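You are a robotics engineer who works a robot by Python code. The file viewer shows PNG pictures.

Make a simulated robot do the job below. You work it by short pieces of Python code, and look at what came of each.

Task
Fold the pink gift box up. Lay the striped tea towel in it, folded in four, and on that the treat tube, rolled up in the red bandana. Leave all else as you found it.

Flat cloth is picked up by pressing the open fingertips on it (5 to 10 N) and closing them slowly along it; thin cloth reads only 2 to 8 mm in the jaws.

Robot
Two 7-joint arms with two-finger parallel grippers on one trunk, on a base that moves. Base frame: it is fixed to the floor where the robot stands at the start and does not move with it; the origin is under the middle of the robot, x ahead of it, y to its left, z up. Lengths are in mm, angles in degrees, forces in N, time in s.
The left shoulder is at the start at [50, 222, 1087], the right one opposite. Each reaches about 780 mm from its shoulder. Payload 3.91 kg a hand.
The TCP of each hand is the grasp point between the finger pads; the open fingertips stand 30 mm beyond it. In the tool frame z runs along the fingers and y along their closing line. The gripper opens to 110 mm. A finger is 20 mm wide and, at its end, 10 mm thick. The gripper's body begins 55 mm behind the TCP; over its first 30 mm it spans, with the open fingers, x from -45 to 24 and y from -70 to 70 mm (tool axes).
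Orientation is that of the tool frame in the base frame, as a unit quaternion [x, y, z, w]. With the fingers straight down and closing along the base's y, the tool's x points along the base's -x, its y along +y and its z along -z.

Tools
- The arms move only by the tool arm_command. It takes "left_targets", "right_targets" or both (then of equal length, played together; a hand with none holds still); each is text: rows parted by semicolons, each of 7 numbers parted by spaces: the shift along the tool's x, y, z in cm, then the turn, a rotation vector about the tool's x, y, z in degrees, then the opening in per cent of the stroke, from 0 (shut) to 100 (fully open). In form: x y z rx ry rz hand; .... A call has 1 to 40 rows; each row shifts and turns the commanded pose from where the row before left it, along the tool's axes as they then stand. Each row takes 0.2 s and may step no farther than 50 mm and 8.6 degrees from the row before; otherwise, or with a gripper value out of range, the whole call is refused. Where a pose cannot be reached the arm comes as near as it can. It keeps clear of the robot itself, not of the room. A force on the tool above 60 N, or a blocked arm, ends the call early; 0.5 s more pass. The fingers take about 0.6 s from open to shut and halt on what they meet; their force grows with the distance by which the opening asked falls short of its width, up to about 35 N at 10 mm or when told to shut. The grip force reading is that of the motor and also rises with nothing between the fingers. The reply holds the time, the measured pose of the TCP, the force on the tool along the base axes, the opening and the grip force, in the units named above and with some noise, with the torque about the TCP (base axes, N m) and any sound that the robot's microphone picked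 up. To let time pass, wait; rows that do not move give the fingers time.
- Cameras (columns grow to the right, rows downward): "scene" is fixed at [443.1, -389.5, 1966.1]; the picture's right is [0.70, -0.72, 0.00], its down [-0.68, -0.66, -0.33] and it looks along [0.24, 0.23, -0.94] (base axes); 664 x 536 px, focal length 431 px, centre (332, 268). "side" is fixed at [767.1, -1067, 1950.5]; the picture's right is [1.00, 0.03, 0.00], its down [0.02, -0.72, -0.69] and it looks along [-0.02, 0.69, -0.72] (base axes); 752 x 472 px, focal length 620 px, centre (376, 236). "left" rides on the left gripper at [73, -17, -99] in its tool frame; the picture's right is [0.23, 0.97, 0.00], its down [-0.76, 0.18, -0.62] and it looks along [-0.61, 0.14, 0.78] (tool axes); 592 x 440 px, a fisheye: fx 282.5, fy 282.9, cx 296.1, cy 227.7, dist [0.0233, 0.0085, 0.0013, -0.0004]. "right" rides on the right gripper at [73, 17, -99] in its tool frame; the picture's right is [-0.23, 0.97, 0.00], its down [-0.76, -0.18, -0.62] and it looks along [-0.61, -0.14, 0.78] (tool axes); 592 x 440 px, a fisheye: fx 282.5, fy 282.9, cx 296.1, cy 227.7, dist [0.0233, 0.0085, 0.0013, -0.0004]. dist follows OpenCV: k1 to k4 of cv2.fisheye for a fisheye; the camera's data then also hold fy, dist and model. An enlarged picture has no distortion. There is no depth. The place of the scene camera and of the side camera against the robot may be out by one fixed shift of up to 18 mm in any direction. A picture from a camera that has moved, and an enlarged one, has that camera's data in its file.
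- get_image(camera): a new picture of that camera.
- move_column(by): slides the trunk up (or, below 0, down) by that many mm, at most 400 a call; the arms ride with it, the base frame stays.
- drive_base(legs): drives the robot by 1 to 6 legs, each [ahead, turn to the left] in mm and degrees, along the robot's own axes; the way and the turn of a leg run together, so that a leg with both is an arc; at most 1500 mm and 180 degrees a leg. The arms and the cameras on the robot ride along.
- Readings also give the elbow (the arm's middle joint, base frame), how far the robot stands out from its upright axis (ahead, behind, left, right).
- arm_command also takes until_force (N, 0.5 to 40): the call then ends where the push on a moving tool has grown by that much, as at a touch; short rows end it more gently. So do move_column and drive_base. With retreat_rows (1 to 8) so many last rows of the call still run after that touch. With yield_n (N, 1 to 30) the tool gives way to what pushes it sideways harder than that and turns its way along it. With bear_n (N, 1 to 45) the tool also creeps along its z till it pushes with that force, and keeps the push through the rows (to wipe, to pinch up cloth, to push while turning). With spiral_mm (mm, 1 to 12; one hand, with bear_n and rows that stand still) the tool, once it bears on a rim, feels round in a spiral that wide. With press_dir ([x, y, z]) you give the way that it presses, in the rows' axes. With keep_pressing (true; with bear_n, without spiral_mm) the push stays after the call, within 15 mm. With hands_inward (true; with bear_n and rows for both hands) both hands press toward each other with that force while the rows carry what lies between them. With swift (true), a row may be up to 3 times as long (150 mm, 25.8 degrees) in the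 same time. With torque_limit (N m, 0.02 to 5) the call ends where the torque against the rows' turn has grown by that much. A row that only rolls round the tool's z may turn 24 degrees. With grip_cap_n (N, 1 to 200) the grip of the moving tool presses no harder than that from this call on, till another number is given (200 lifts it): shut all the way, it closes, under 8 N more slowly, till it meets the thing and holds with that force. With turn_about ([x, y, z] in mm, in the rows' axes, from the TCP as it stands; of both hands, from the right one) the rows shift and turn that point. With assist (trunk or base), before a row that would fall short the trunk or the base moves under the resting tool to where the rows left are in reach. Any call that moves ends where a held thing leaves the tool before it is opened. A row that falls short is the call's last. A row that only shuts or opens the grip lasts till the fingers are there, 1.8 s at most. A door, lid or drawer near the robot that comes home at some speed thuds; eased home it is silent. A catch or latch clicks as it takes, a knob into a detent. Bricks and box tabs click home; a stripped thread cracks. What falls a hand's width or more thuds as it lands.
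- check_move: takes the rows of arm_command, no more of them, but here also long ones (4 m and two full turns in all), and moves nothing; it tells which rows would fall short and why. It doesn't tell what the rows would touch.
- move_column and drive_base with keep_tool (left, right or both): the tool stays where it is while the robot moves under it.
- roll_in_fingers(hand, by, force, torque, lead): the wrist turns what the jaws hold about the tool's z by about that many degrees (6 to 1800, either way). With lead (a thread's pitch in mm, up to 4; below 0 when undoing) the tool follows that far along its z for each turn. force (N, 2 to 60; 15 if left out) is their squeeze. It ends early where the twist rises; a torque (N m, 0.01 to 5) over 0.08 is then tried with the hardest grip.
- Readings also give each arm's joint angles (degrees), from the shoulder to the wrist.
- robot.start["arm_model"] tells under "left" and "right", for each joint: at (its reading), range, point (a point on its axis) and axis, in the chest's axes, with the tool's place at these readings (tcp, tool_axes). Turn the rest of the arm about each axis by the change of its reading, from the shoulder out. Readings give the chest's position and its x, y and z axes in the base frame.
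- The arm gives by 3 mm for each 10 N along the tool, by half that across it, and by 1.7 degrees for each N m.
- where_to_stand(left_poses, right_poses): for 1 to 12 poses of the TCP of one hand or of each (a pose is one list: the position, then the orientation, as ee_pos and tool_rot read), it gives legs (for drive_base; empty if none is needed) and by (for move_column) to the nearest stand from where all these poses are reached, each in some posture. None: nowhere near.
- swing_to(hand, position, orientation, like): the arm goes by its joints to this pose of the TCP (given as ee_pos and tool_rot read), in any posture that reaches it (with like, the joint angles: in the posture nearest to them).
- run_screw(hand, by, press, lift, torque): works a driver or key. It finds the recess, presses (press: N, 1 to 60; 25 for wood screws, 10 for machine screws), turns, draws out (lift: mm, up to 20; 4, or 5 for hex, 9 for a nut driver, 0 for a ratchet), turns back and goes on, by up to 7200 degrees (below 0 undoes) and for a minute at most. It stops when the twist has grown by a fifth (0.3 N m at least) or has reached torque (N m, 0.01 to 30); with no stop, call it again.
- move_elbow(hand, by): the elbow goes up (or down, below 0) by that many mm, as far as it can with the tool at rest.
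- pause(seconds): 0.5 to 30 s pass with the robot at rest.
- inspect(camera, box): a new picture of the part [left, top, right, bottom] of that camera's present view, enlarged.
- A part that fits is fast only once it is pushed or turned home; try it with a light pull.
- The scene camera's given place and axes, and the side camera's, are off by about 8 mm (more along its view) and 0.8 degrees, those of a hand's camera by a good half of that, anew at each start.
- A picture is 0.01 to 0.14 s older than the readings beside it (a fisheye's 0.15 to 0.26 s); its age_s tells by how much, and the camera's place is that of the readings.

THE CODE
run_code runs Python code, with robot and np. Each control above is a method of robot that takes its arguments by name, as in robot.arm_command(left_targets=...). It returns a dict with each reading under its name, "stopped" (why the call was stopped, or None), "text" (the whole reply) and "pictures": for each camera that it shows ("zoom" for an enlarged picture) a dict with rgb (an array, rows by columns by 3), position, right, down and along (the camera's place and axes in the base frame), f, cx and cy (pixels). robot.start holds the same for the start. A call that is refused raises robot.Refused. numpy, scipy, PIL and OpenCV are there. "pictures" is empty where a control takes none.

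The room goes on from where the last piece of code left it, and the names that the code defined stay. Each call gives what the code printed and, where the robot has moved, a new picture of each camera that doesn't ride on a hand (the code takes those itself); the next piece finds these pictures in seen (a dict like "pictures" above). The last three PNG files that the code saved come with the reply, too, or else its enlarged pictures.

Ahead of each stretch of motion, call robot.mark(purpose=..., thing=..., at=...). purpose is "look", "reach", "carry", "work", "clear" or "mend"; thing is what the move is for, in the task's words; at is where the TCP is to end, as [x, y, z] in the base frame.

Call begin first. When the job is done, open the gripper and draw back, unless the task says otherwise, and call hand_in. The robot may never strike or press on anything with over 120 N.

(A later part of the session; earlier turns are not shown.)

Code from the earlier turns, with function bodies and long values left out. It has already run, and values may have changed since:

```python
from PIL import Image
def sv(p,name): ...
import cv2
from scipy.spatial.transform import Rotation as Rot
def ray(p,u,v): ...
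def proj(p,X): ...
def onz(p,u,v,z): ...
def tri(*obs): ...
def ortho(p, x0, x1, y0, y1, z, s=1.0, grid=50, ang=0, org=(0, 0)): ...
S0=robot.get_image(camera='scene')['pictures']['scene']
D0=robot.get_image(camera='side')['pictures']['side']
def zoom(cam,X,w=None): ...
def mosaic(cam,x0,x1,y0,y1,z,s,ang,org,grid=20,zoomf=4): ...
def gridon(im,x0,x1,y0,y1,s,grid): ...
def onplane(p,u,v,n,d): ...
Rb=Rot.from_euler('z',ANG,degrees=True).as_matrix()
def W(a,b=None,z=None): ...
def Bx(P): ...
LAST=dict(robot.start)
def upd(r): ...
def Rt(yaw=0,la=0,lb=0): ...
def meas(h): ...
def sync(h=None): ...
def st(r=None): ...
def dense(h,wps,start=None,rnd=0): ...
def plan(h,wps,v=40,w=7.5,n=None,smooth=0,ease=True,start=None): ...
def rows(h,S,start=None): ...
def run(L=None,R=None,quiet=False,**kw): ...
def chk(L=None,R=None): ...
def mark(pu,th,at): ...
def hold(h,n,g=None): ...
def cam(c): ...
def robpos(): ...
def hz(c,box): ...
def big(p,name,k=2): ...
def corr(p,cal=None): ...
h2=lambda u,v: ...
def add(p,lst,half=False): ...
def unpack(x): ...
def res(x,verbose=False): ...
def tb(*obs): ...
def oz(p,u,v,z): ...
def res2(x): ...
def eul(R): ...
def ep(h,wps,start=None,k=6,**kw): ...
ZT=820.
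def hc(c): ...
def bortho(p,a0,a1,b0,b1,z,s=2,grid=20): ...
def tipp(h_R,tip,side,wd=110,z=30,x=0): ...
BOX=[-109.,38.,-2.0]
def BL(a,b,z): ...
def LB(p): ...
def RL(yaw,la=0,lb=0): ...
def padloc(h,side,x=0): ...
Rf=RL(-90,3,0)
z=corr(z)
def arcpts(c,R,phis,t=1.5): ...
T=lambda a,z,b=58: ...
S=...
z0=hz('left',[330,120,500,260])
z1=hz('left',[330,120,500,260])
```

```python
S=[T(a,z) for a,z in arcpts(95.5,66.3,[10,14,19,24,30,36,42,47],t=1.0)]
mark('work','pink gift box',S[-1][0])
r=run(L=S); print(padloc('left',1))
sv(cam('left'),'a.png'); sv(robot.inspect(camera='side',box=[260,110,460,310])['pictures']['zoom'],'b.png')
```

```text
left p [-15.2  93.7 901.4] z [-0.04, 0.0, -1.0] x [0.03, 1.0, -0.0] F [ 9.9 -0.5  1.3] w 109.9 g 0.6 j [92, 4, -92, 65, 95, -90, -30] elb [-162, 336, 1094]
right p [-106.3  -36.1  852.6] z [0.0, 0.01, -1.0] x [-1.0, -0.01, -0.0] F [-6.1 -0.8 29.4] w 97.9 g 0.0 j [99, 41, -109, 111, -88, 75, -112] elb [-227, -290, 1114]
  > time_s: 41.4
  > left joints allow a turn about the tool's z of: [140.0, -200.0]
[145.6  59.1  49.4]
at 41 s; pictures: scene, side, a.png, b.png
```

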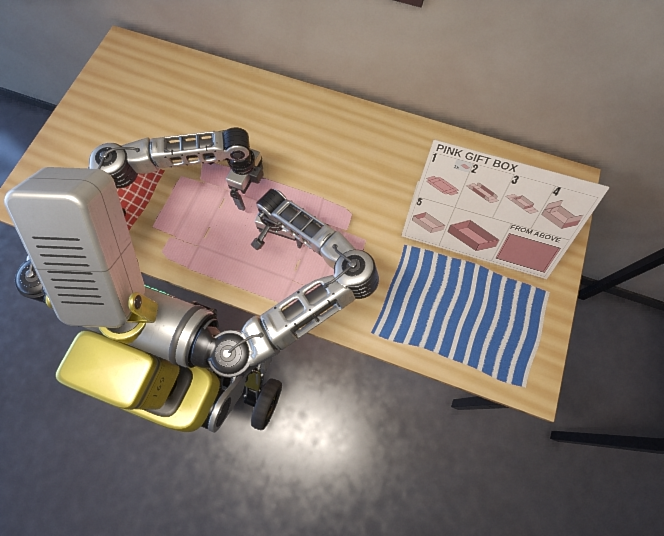

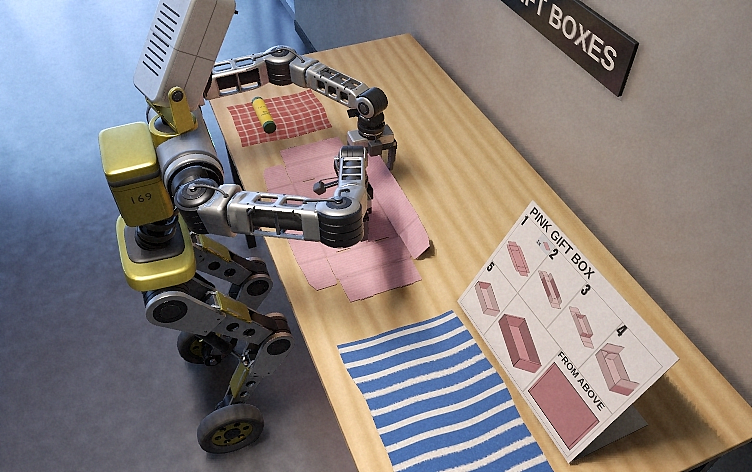

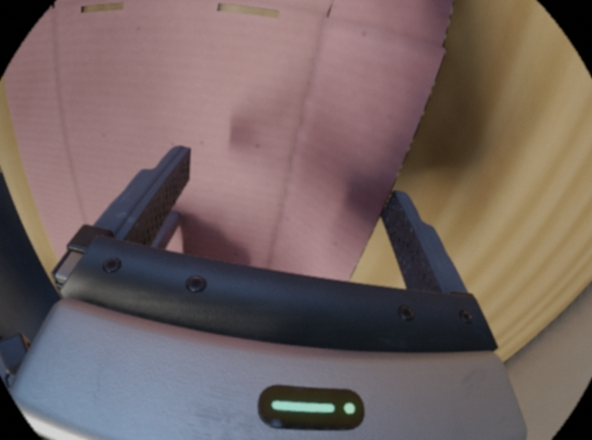

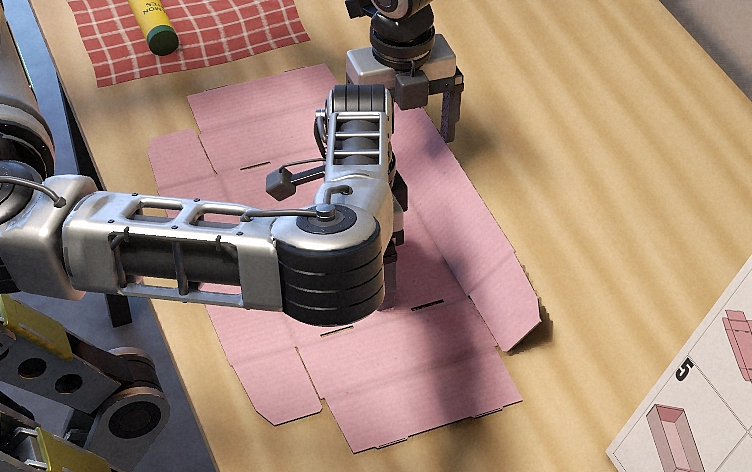

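```python
def face(c,r,f,t=2.0,z0=1.5):
    f=np.radians(f); return (c+r*np.cos(f)+t*np.sin(f), z0+r*np.sin(f)-t*np.cos(f))
S=[T(135.5,54),T(126,58),T(115,60),T(104,61)]+[T(*face(95.5,61,f)) for f in(94,104,114,123,130,130)]
mark('work','pink gift box',S[-1][0])
r=run(L=S); print(padloc('left',1))
sv(cam('left'),'a.png'); zA=robot.inspect(camera='side',box=[340,170,465,290])['pictures']['zoom']; zA['name']='side'; sv(zA,'b.png')
```

```text
left p [-101.7   95.3  903.9] z [-0.04, -0.0, -1.0] x [0.04, 1.0, -0.0] F [3.2 0.2 4.9] w 109.9 g 0.0 j [94, 11, -92, 90, 96, -89, -13] elb [-165, 374, 1099]
right p [-106.3  -36.1  852.7] z [0.01, 0.01, -1.0] x [-1.0, -0.01, -0.01] F [-4.8 -0.7 28.3] w 97.9 g 0.1 j [99, 41, -109, 111, -88, 75, -112] elb [-227, -290, 1113]
  > time_s: 43.6
  > left joints allow a turn about the tool's z of: [150.0, -140.0]
[58.9 57.2 51.7]
at 44 s; pictures: scene, side, a.png, b.png
```

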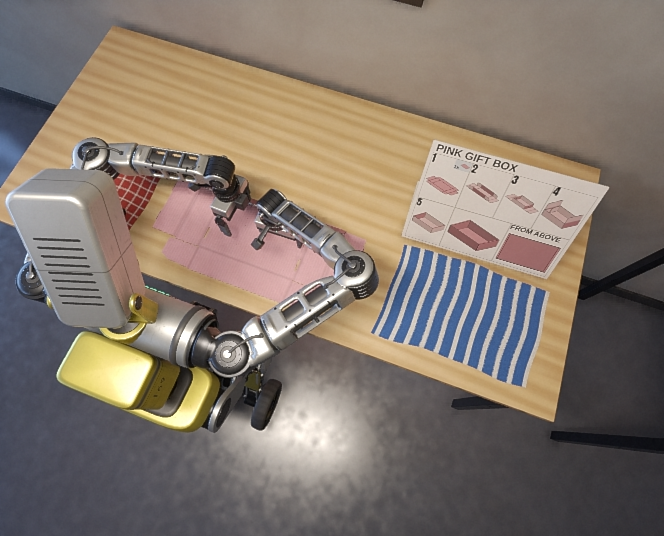

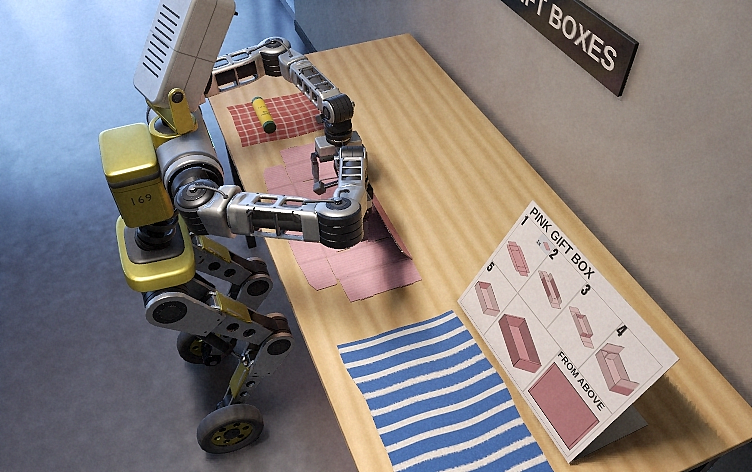

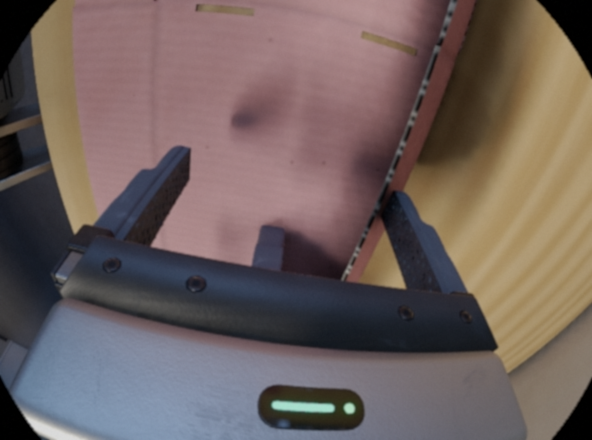

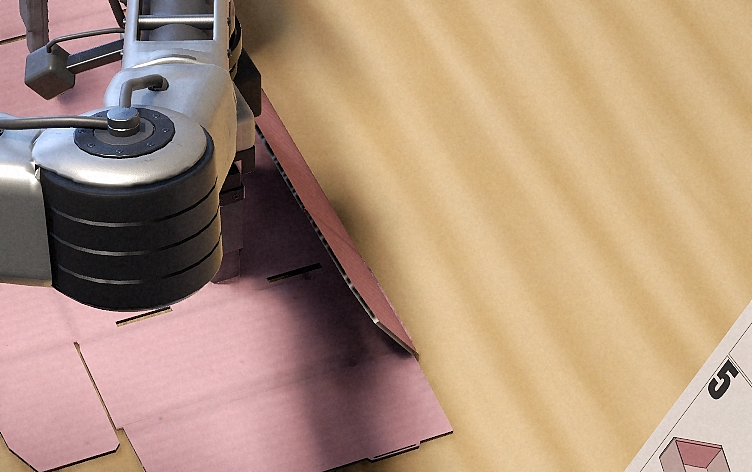

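```python
S=[T(*face(95.5,62,f)) for f in(122,110,98)]+[T(102,64)]
mark('clear','pink gift box',S[-1][0])
r=run(L=S); print(padloc('left',1))
sv(cam('left'),'a.png'); zA=robot.inspect(camera='side',box=[340,170,465,290])['pictures']['zoom']; zA['name']='side'; sv(zA,'b.png')
```

```text
left p [-58.1  94.2 916.1] z [-0.06, 0.0, -1.0] x [0.04, 1.0, 0.0] F [0.7 0.3 0.2] w 109.9 g 0.0 j [94, 8, -91, 78, 97, -92, -22] elb [-164, 357, 1101]
right p [-106.3  -36.1  852.7] z [0.01, 0.01, -1.0] x [-1.0, -0.01, -0.01] F [-5.3 -1.1 28.5] w 97.9 g 0.0 j [99, 41, -109, 111, -88, 75, -112] elb [-227, -290, 1113]
  > time_s: 44.9
  > left joints allow a turn about the tool's z of: [150.0, -220.0]
[102.1  57.8  63.1]
at 45 s; pictures: scene, side, a.png, b.png
```

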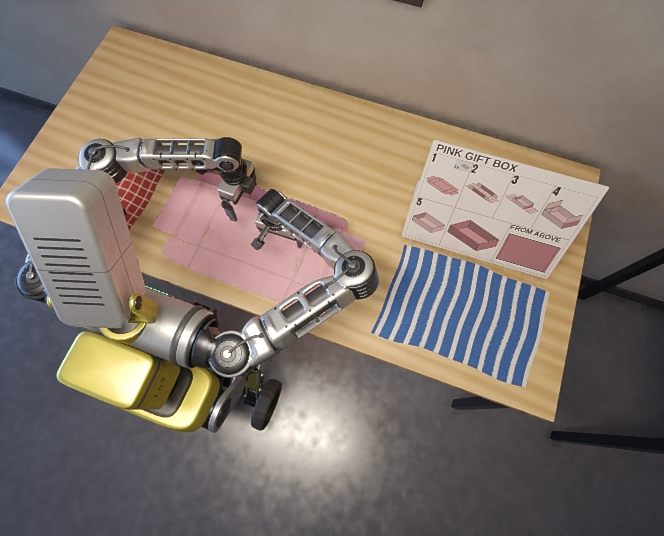

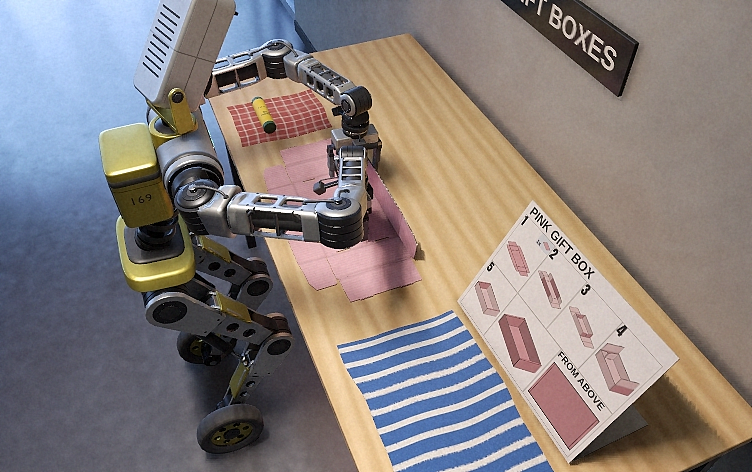

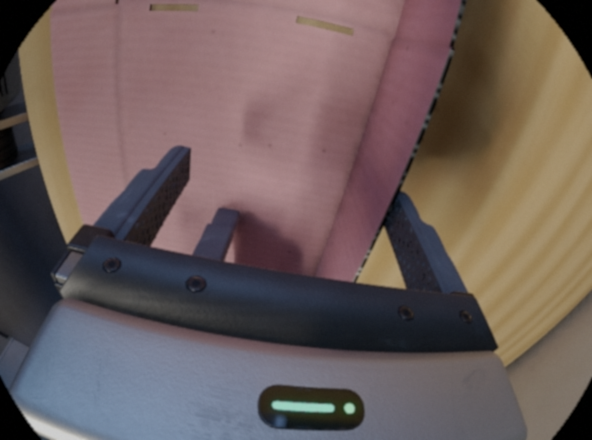

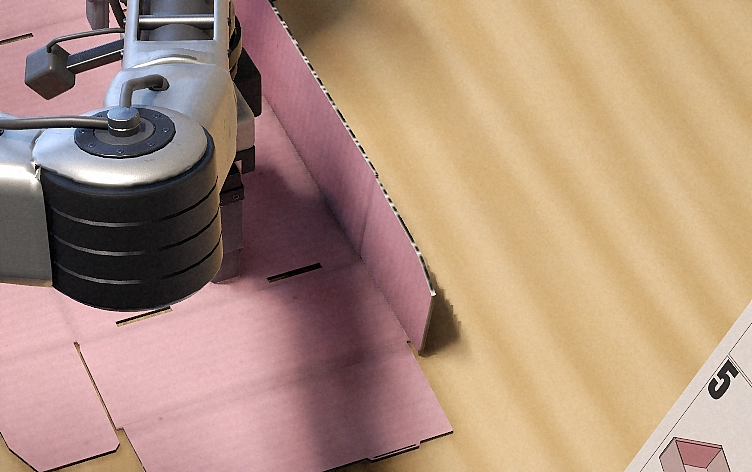

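```python
def lortho(p,a0,a1,b0,b1,z,s=2,grid=20):
    q=corr(p); A=np.arange(a1,a0,-1/s); B=np.arange(b1,b0,-1/s); X,Y=np.meshgrid(A,B,indexing='ij')
    t=np.radians(BOX[2]); P=np.stack([BOX[0]+X*np.cos(t)-Y*np.sin(t),BOX[1]+X*np.sin(t)+Y*np.cos(t),np.full_like(X,ZT+z)],-1)
    uv=(proj(q,W(P))-0.5).astype(np.float32)
    return gridon(cv2.remap(p['rgb'],uv[...,0],uv[...,1],cv2.INTER_CUBIC),a0,a1,b0,b1,s,grid)
def lz(p,u,v,z): return LB(oz(p,u,v,ZT+z))
def fz(c,Ploc,w):
    p=S0 if c=='scene' else D0; u,v=proj(corr(p),W(BL(*Ploc))); Wd,H=(664,536) if c=='scene' else (752,472); h=w*H/Wd
    l=min(max(0,u-w/2),Wd-w); t=min(max(0,v-h/2),H-h)
    z=robot.inspect(camera=c,box=[int(l),int(t),int(l+w),int(t+h)])['pictures']['zoom']; z['name']=c; return z
pl=hc('left'); pr=hc('right')
Image.fromarray(np.hstack([lortho(pl,-110,130,0,180,3,3),lortho(pl,-110,130,0,180,74,3)])).save('a.png')
Image.fromarray(lortho(fz('scene',(0,0,0),250),-190,190,-320,320,3,2)).save('b.png')
Image.fromarray(lortho(pr,-190,60,-320,320,3,2)).save('c.png')
```

```text
at 45 s; pictures: a.png, b.png, c.png
```

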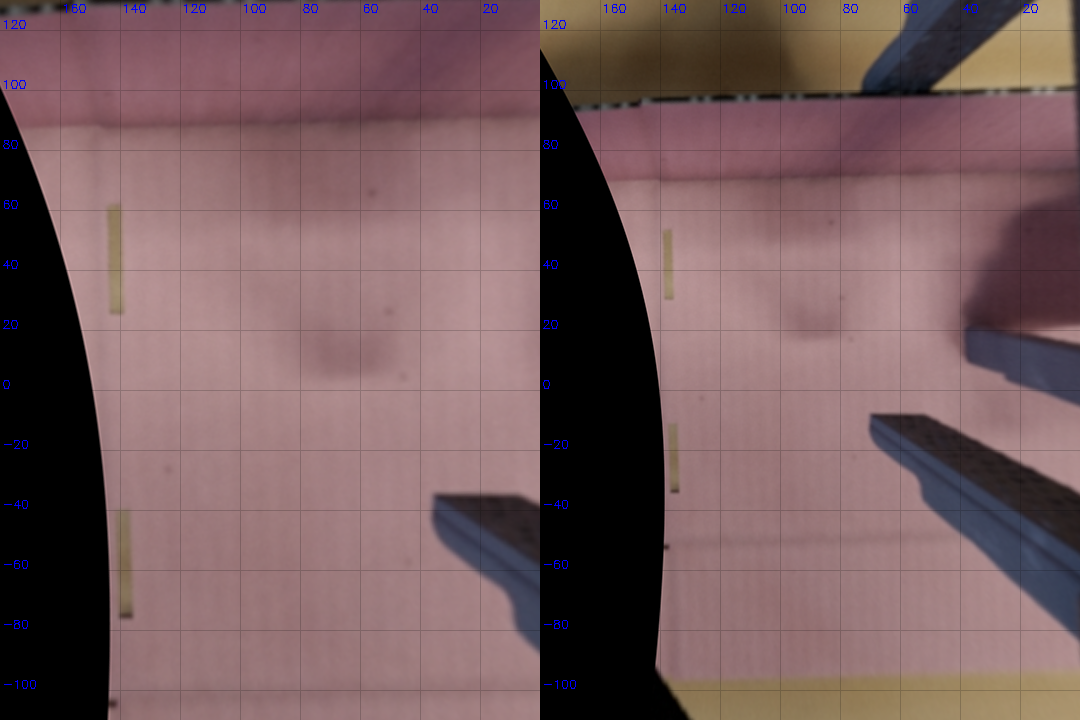

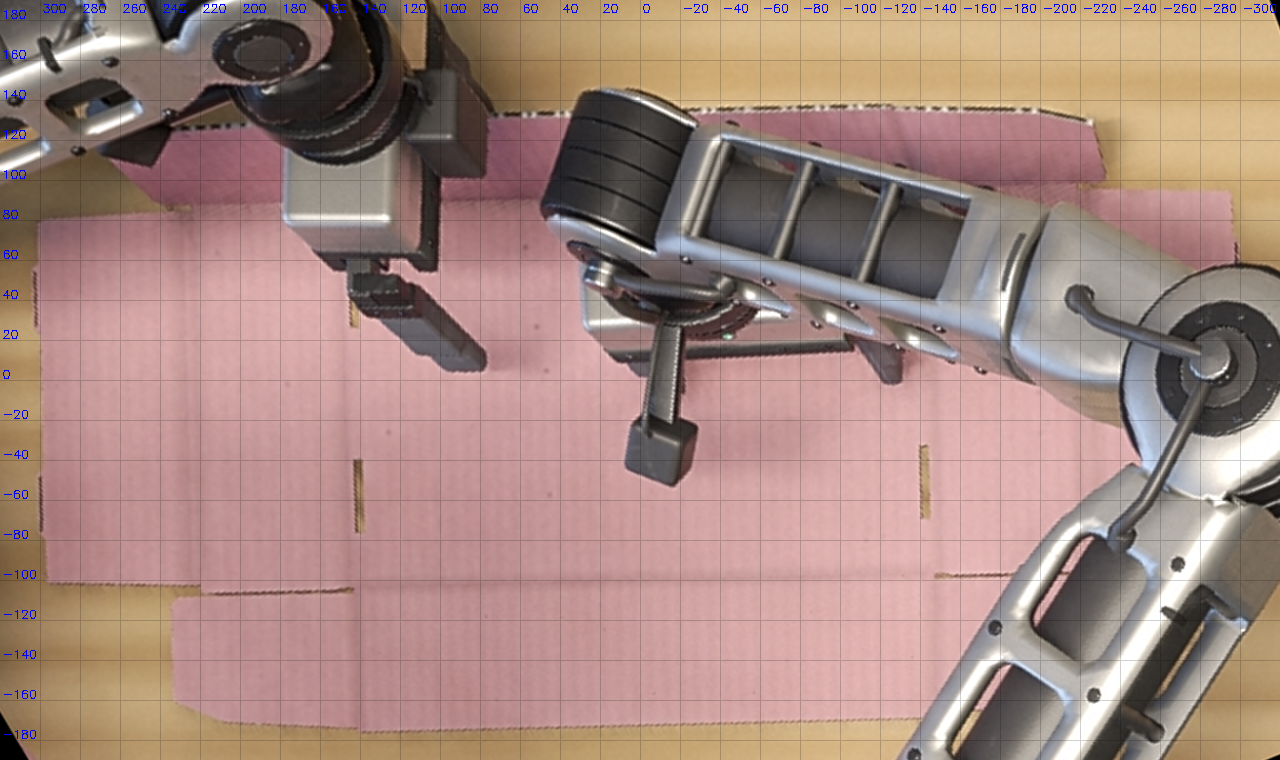

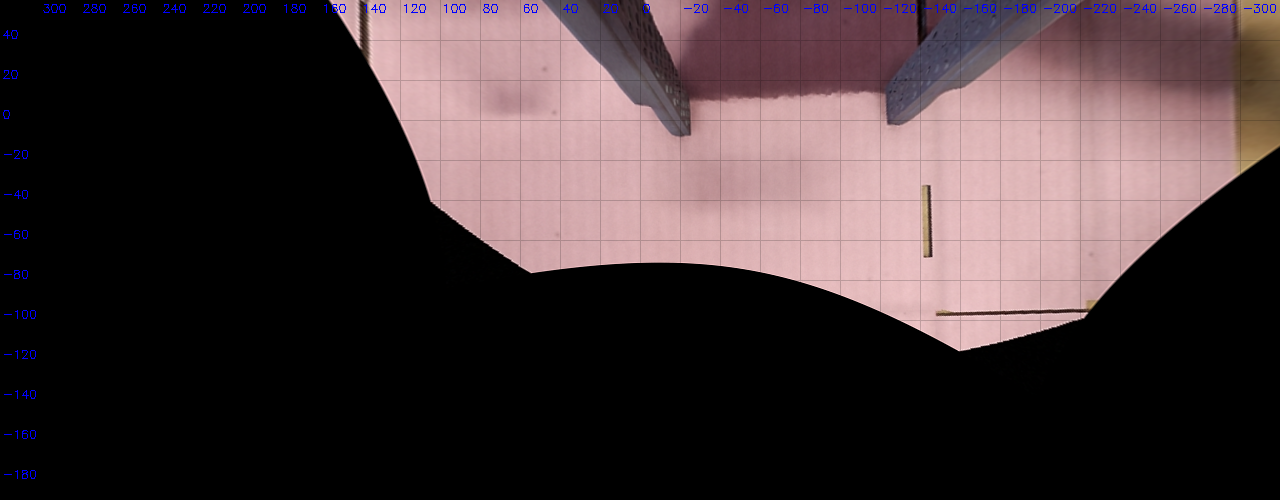

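```python
c=BL(-3.3,-1.2,0); BOX[:]=[c[0],c[1],-0.5]; print(BOX)
Rf=RL(-90,3,0)
T=lambda a,z,b=58:(tipp(Rf,BL(a,b,z),1),Rf,100)
S=[T(*face(95.5,62,f)) for f in(96,110,122,132,138,138)]
mark('work','pink gift box',S[-1][0])
r=run(L=S,quiet=True); p_=padloc('left',1); print(p_,np.degrees(np.arctan2(p_[2]-1.5,p_[0]-95.5))+2)
Rn=RL(-90,-3,0)
TN=lambda a,z,b=58:(tipp(Rn,BL(-a,b,z),-1),Rn,100)
S=[T(*face(95.5,64,f)) for f in(128,113)]+[T(93,70)]
S+=plan('left',[T(98,88)[:2],(T(60,92)[0],Rf),TN(176,45)[:2],TN(176,18)[:2]],start=S[-1][:2],smooth=.6)
chk(L=S)
mark('reach','pink gift box',S[-1][0])
r=run(L=S); print(padloc('left',-1))
pl=hc('left')
Image.fromarray(np.hstack([lortho(pl,-190,130,0,180,3,3),lortho(pl,-190,130,0,180,74,3)])).save('a.png')
Image.fromarray(lortho(fz('scene',(0,0,0),250),-190,190,-320,320,3,2)).save('b.png')
```

```text
[np.float64(-112.33986912520602), np.float64(36.91589934669534), -0.5]
[52.6 57.3 46.1] 135.8888334746836
every row is in reach
left p [-234.9   96.5  870.7] z [0.05, 0.0, -1.0] x [0.01, 1.0, 0.0] F [-0.1 -0.4 -0.4] w 109.9 g 0.1 j [93, 11, -97, 121, 86, -84, 19] elb [-165, 372, 1093]
right p [-106.3  -36.1  852.6] z [0.01, 0.0, -1.0] x [-1.0, -0.01, -0.01] F [-4.7 -2.3 30.7] w 97.9 g 0.0 j [99, 41, -109, 111, -88, 75, -112] elb [-227, -290, 1113]
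  > time_s: 49.0
  > left joints allow a turn about the tool's z of: [190.0, -150.0]
[-176.4   58.6   17.9]
at 49 s; pictures: scene, side, a.png, b.png
```

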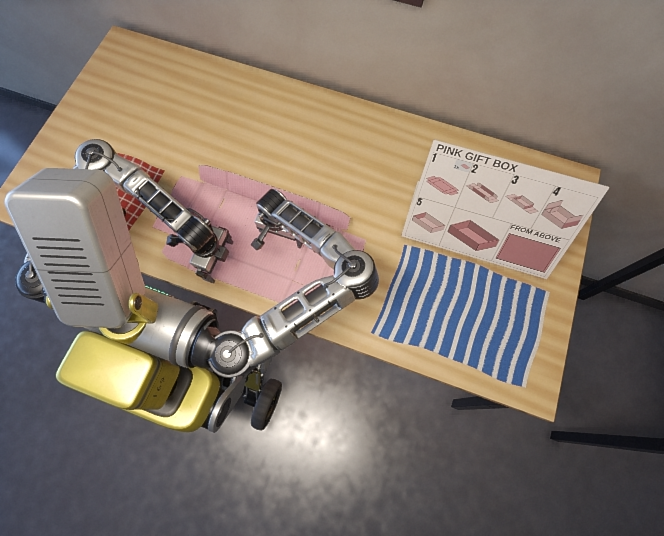

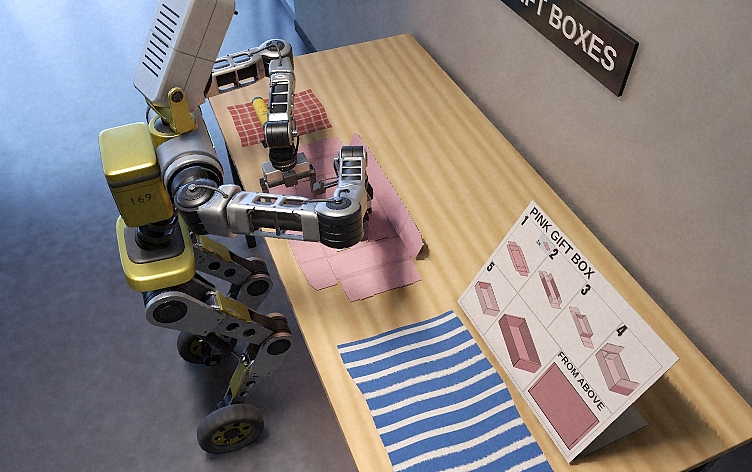

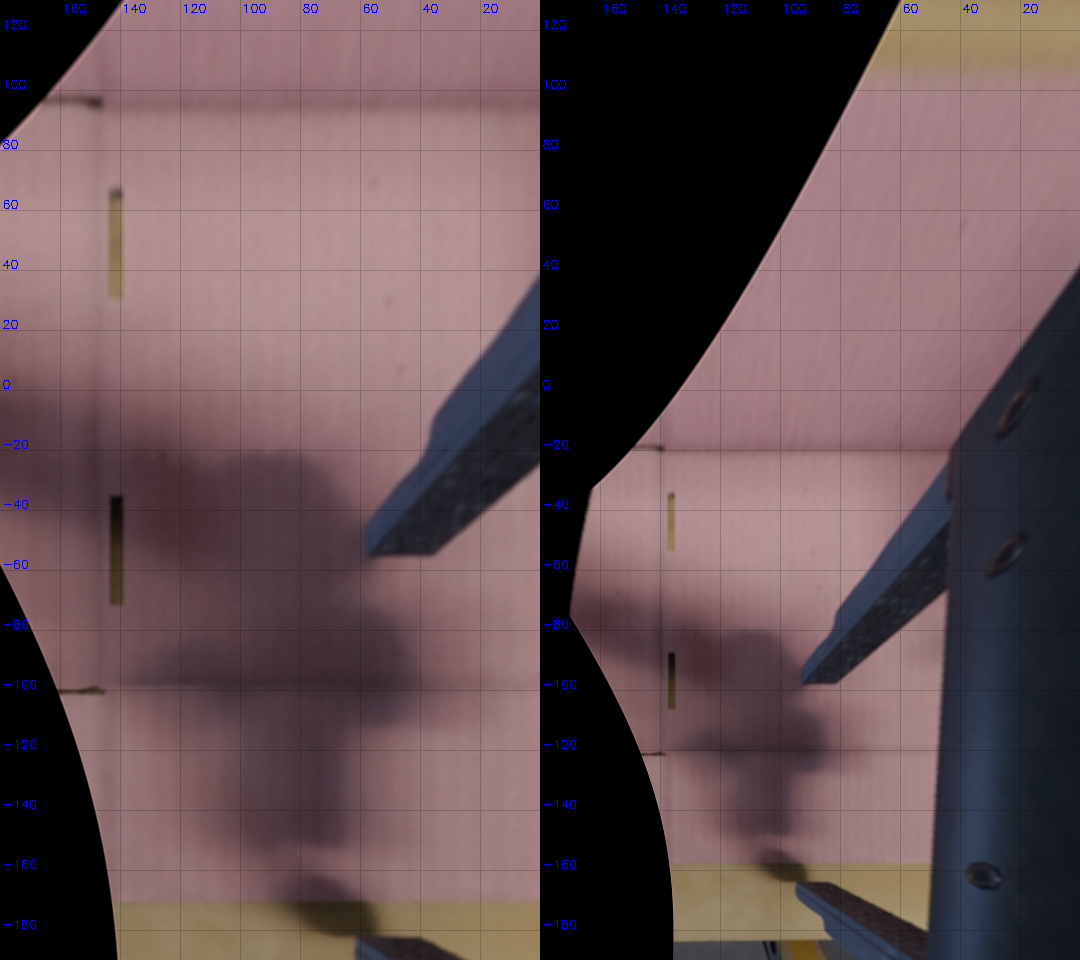

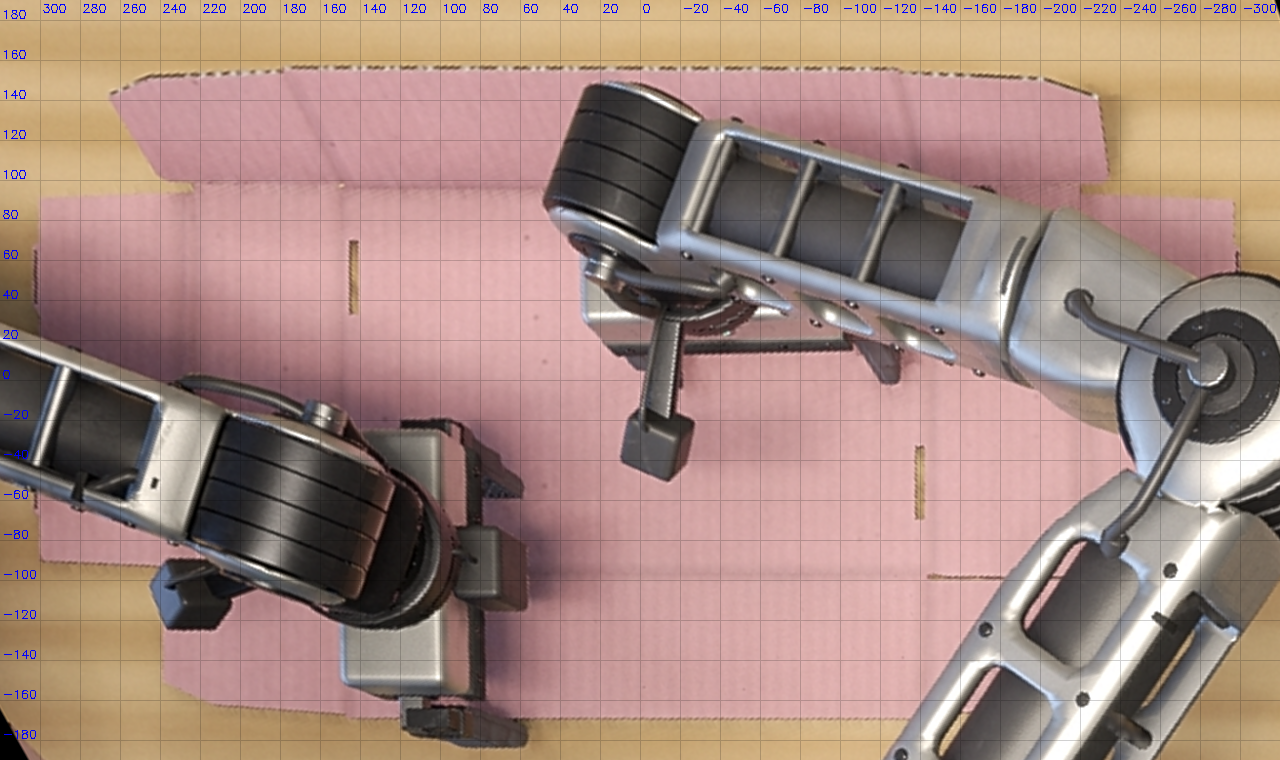

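```python
o=1.0
S=[TN(175,7),TN(174,1),TN(172+o,-.2),TN(169+o,-.2),TN(166+o,-.2),TN(163.5+o,-.2),TN(162+o,-.2),TN(162+o,1),TN(162+o,3),TN(161.8+o,6)]
S+=[TN(a+o,z) for a,z in arcpts(95.5,66.3,[9,14,19,24,30,36,42,47],t=1.0)]
mark('work','pink gift box',S[-1][0])
r=run(L=S); print(padloc('left',-1))
sv(cam('left'),'a.png')
```

```text
left p [-201.    95.6  901. ] z [0.05, -0.0, -1.0] x [0.01, 1.0, -0.0] F [-0.4  1.1  0.7] w 109.9 g 0.1 j [95, 12, -94, 115, 91, -86, 12] elb [-167, 380, 1111]
right p [-104.5  -36.1  852.6] z [0.01, 0.01, -1.0] x [-1.0, -0.0, -0.01] F [-1.9 -2.5 29.7] w 97.9 g 0.1 j [99, 41, -109, 110, -89, 74, -112] elb [-226, -289, 1115]
  > time_s: 53.0
  > left joints allow a turn about the tool's z of: [180.0, -160.0]
[-142.5   58.    48.3]
at 53 s; pictures: scene, side, a.png
```

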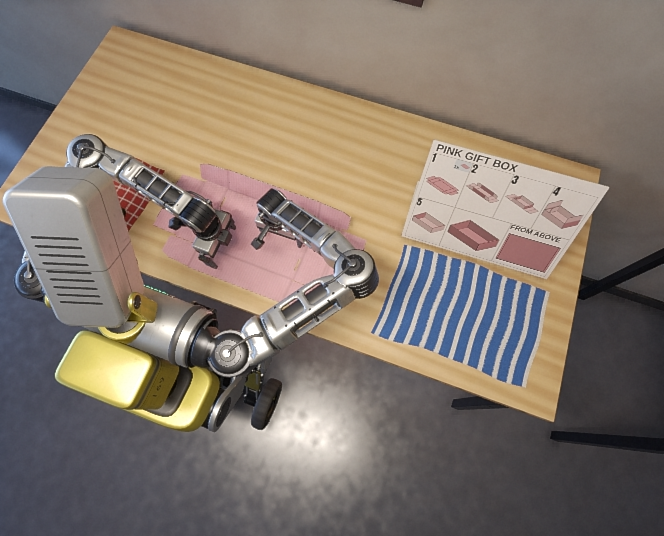

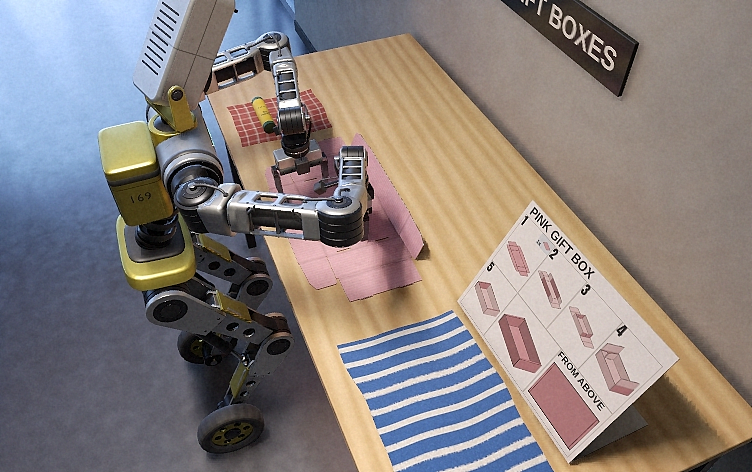

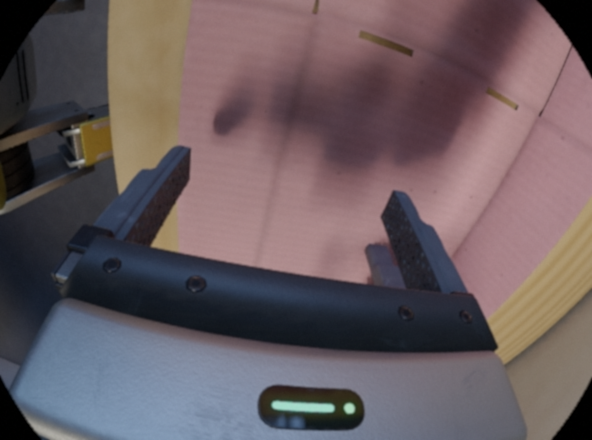

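```python
pl=hc('left')
Image.fromarray(lortho(pl,-190,130,0,180,3,3)).save('a.png')
Image.fromarray(lortho(fz('scene',(0,0,0),250),-190,190,-320,320,3,2)).save('b.png')
```

```text
at 53 s; pictures: a.png, b.png
```

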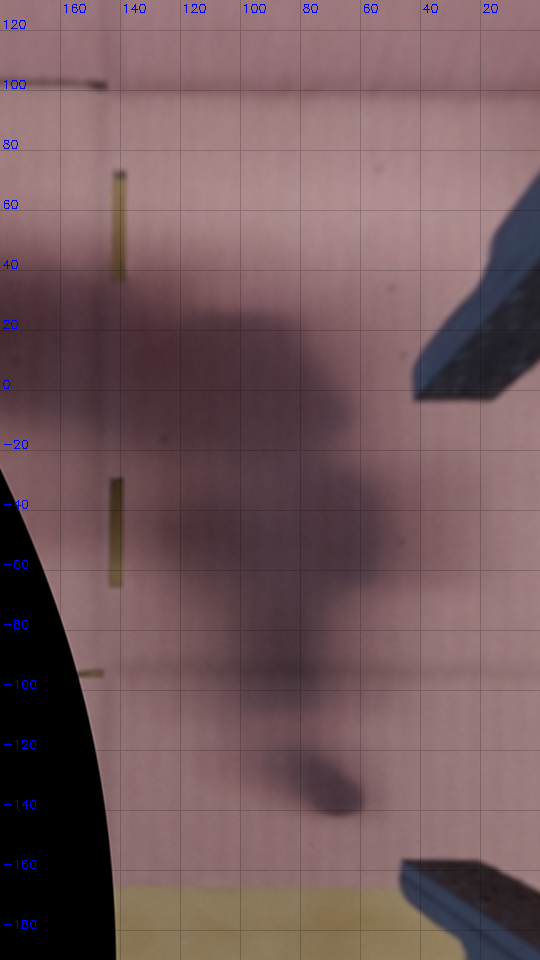

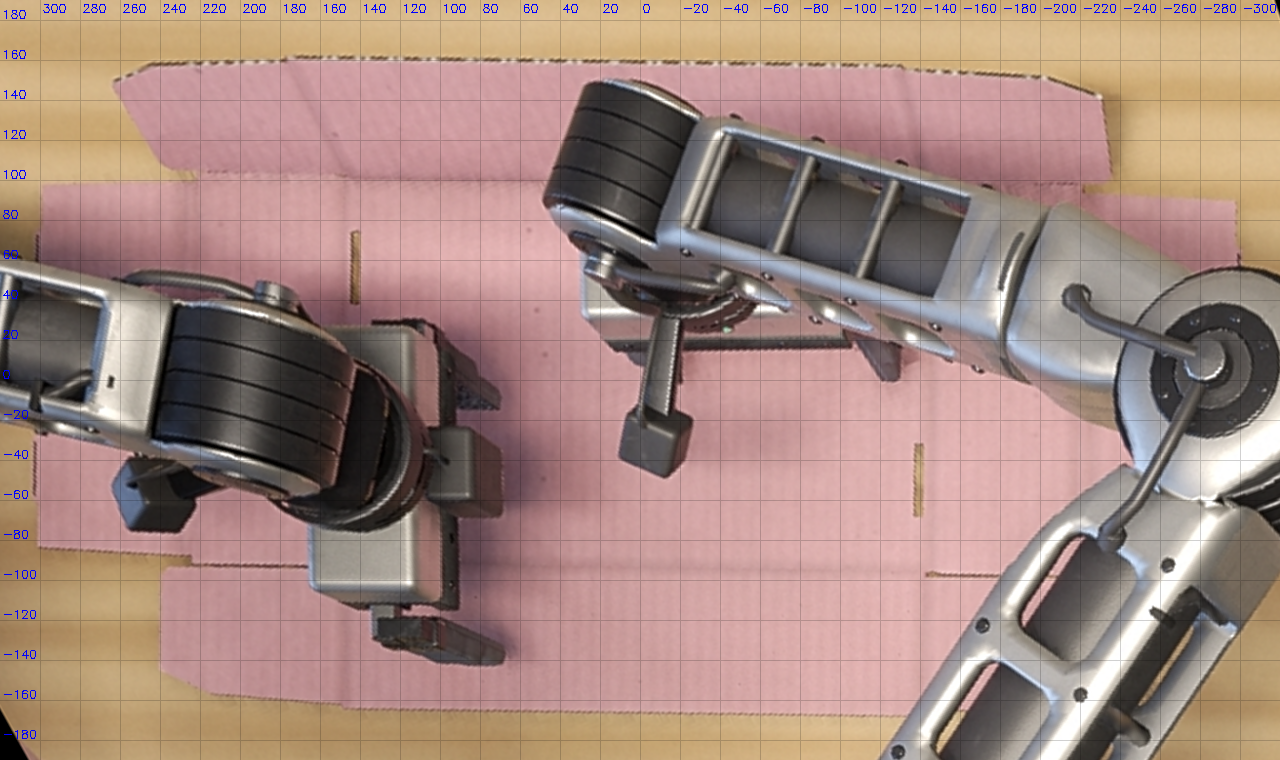

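```python
c=BL(2.3,0,0); BOX[:]=[c[0],c[1],-1.25]
Rn=RL(-90,-3,0); Rf=RL(-90,3,0)
bb=25
mark('mend','pink gift box',TN(162,0,bb)[0])
S=plan('left',[TN(174,22,bb+5)[:2],TN(174,4,bb)[:2]],v=22,smooth=.5)+[TN(173.5,.5,bb)]+[TN(a,-.2,bb) for a in(171.5,168,165,162.5,161.5,161.5)]
r=run(L=S); print(padloc('left',-1))
apos=161.5
def Floc(h): return Rot.from_euler('z',-BOX[2],degrees=True).apply(np.array(LAST[h+'_wrist_force'])@Rb)
for i in range(3):
    F=-Floc('left')[0]
    if F>=9: break
    apos-=(10.5-F)*.55; r=run(L=[TN(apos,-.2,bb)]*2,quiet=True); print(apos,Floc('left'),padloc('left',-1))
if -Floc('left')[0]>=8.5:
    r=run(L=[TN(apos-d,z,bb) for d,z in((0,1),(.1,2.5),(.3,4.5),(.5,7),(.9,10))]); print(padloc('left',-1))
sv(cam('left'),'a.png')
```

```text
left p [-222.7   64.8  852. ] z [0.03, 0.0, -1.0] x [0.03, 1.0, 0.0] F [-10.1   2.1   2.6] w 109.9 g 0.4 j [90, 5, -98, 112, 85, -83, 16] elb [-163, 343, 1081]
right p [-104.1  -36.1  852.7] z [0.01, 0.01, -1.0] x [-1.0, 0.0, -0.01] F [ 0.2 -2.5 28.6] w 98.2 g 0.1 j [99, 41, -109, 110, -89, 74, -112] elb [-226, -289, 1115]
  > time_s: 55.5
  > left joints allow a turn about the tool's z of: [180.0, -160.0]
[-167.2   25.8    0.2]
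left p [-221.1   65.3  861.1] z [0.04, 0.0, -1.0] x [0.03, 1.0, 0.0] F [-9.5  2.6 -3.1] w 109.9 g 0.2 j [92, 5, -98, 112, 87, -83, 16] elb [-163, 343, 1090]
right p [-103.5  -36.1  852.7] z [0.01, 0.01, -1.0] x [-1.0, 0.01, -0.01] F [ 0.3 -2.1 28.7] w 97.9 g 0.0 j [99, 41, -109, 110, -88, 75, -112] elb [-226, -289, 1113]
  > time_s: 56.8
  > left joints allow a turn about the tool's z of: [180.0, -160.0]
[-165.4   26.3    9.1]
at 57 s; pictures: scene, side, a.png
```

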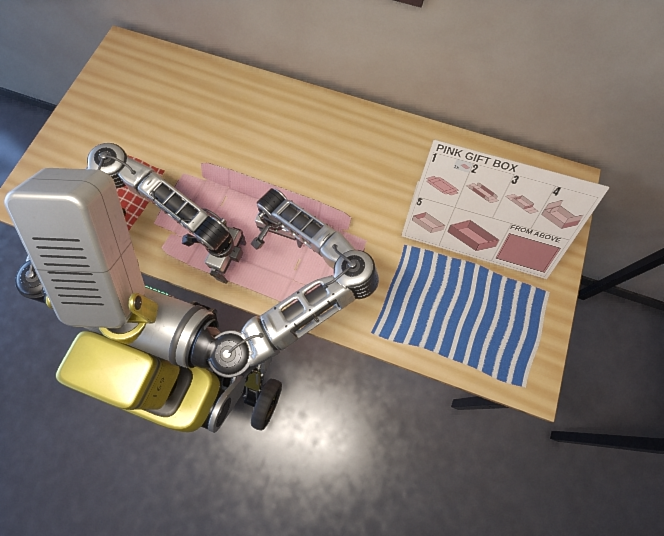

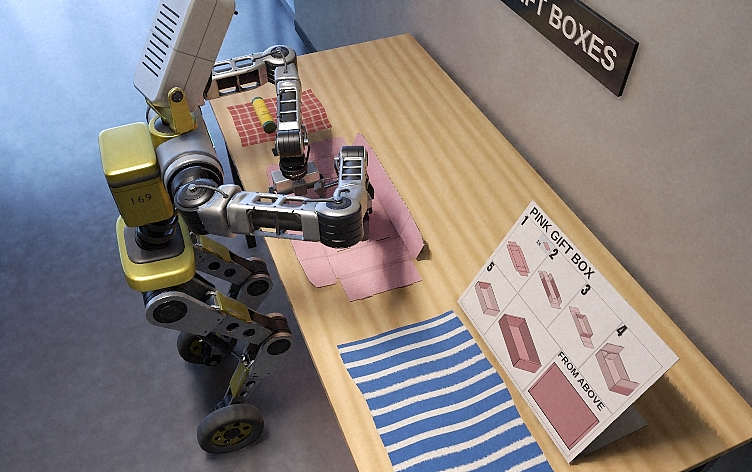

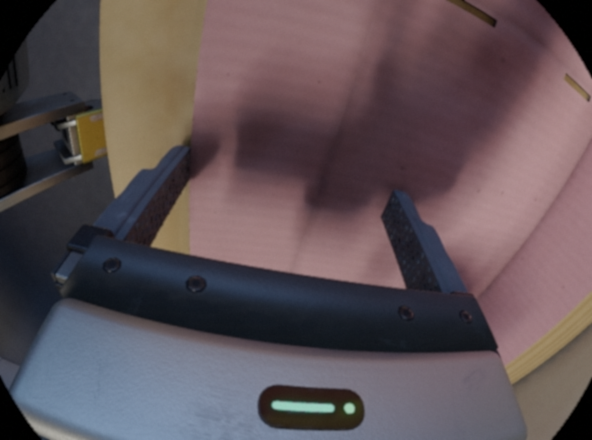

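```python
c=BL(2.0,0,0); BOX[:]=[c[0],c[1],-1.6]
Rn=RL(-90,-3,0); Rf=RL(-90,3,0)
S=[TN(a+.6,z,bb) for a,z in arcpts(95.5,66.3,[12,17,23,29,35,41,47],t=1.0)]+[TN(135.5,54,bb),TN(126,58,bb),TN(115,60,28),TN(104,61,34)]
S+=[TN(*face(95.5,61,f),b) for f,b in((96,42),(108,50),(120,56),(132,58),(144,58),(155,58),(164,58),(169,58),(169,58),(169,58))]
chk(L=S)
mark('work','pink gift box',S[-1][0])
r=run(L=S); p_=padloc('left',-1); print(p_,np.degrees(np.arctan2(p_[2]-1.5,-p_[0]-95.5))+2)
sv(cam('left'),'a.png')
```

```text
every row is in reach
left p [-88.8  94.8 866.8] z [0.05, -0.0, -1.0] x [0.03, 1.0, -0.0] F [-0.   0.4  1.4] w 109.9 g 0.0 j [91, 11, -96, 92, 88, -83, -11] elb [-165, 374, 1086]
right p [-103.1  -36.1  852.7] z [0.01, 0.01, -1.0] x [-1.0, 0.01, -0.01] F [ 0.9 -2.2 29.3] w 97.9 g 0.1 j [99, 41, -109, 110, -88, 75, -111] elb [-226, -289, 1114]
  > time_s: 61.1
  > left joints allow a turn about the tool's z of: [160.0, -140.0]
[-35.7  58.4  14. ] 170.18230243438208
at 61 s; pictures: scene, side, a.png
```

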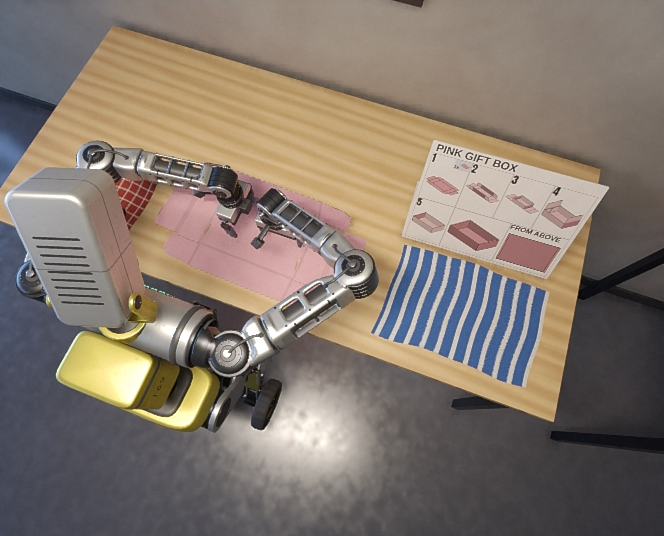

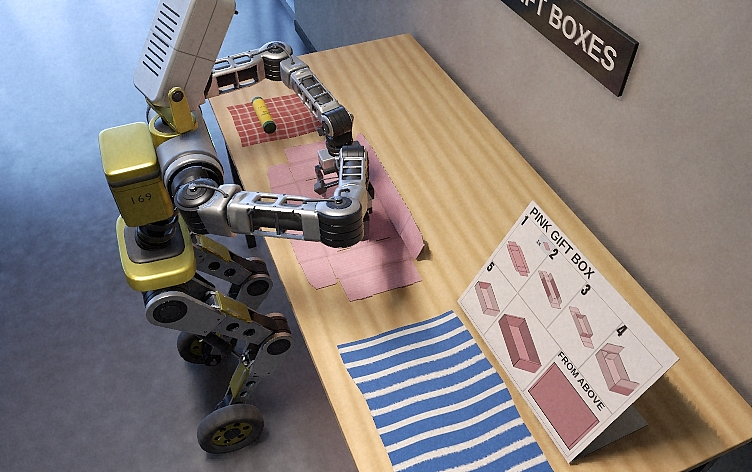

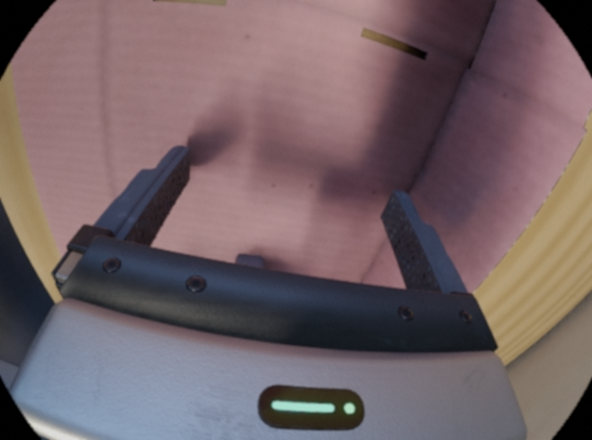

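```python
pl=hc('left')
Image.fromarray(lortho(fz('scene',(0,0,0),250),-190,190,-320,320,3,2)).save('a.png')
z=fz('side',(-110,-170,0),126); sv(z,'b.png')
z=fz('side',(-110,170,0),126); sv(z,'c.png')
```

```text
at 61 s; pictures: a.png, b.png, c.png
```

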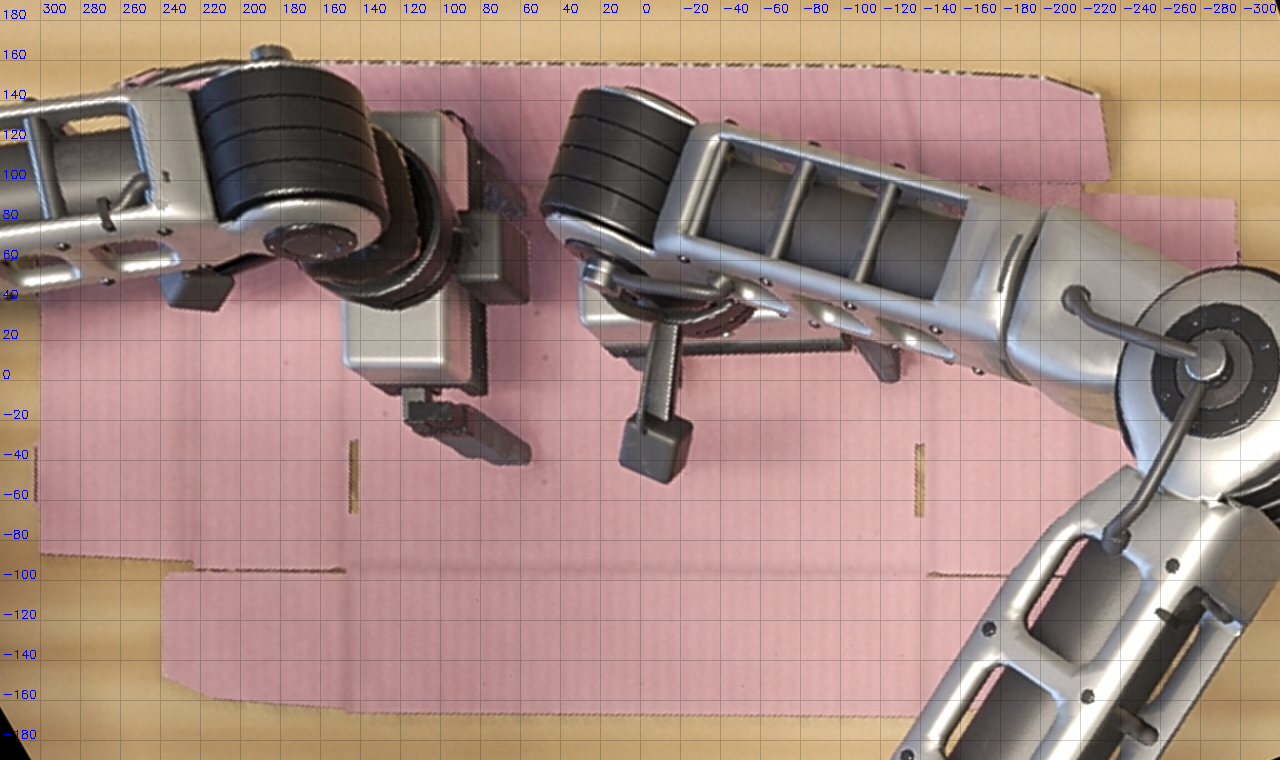

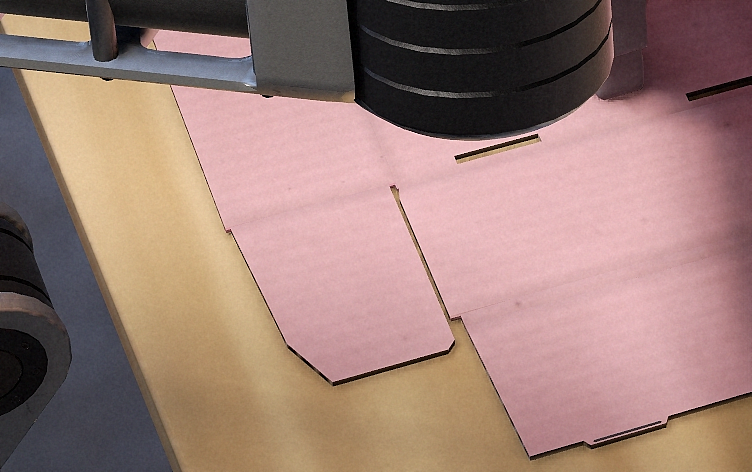

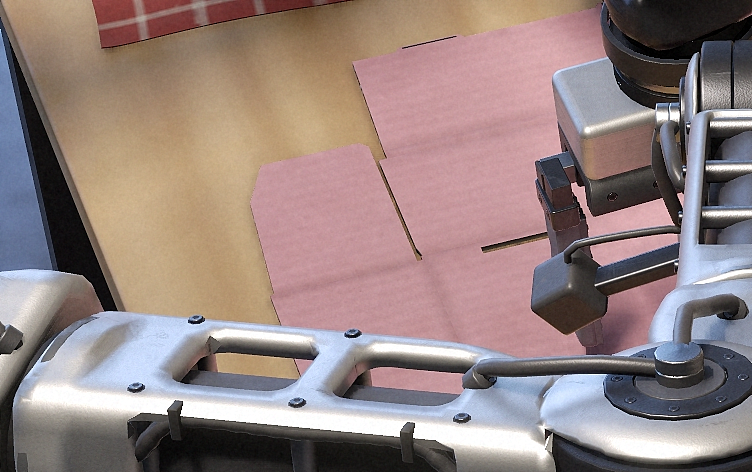

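```python
c=BL(0.6,0.8,0); BOX[:]=[c[0],c[1],-1.9]
Rn=RL(-90,-3,0); Rf=RL(-90,3,0)
S=plan('left',[T(84,60)[:2],T(112,84)[:2],T(136,78)[:2],T(132,58)[:2]],v=30,smooth=.4,ease=False)+[T(116,59),T(102,61)]
S+=[T(*face(95.5,61,f)) for f in(100,114,128,142,154,164,171,172,172,172)]
mark('work','pink gift box',S[-1][0])
r=run(L=S); p_=padloc('left',1); print(p_,np.degrees(np.arctan2(p_[2]-1.5,p_[0]-95.5))+2)
sv(cam('left'),'a.png')
```

```text
resync left [ 2.9 -0.2  8.2]
left p [-120.6   96.   873. ] z [-0.01, 0.0, -1.0] x [0.03, 1.0, 0.0] F [ 4.2  3.5 17.5] w 109.9 g 0.7 j [91, 12, -95, 96, 91, -85, -7] elb [-166, 378, 1088]
right p [-103.2  -36.   852.7] z [0.02, 0.0, -1.0] x [-1.0, 0.01, -0.02] F [ 1.8 -2.2 28.2] w 97.9 g 0.1 j [99, 41, -109, 110, -89, 75, -111] elb [-226, -289, 1114]
  > time_s: 65.0
  > left joints allow a turn about the tool's z of: [160.0, -170.0]
[39.6 58.3 22.5] 161.3622534693621
at 65 s; pictures: scene, side, a.png
```

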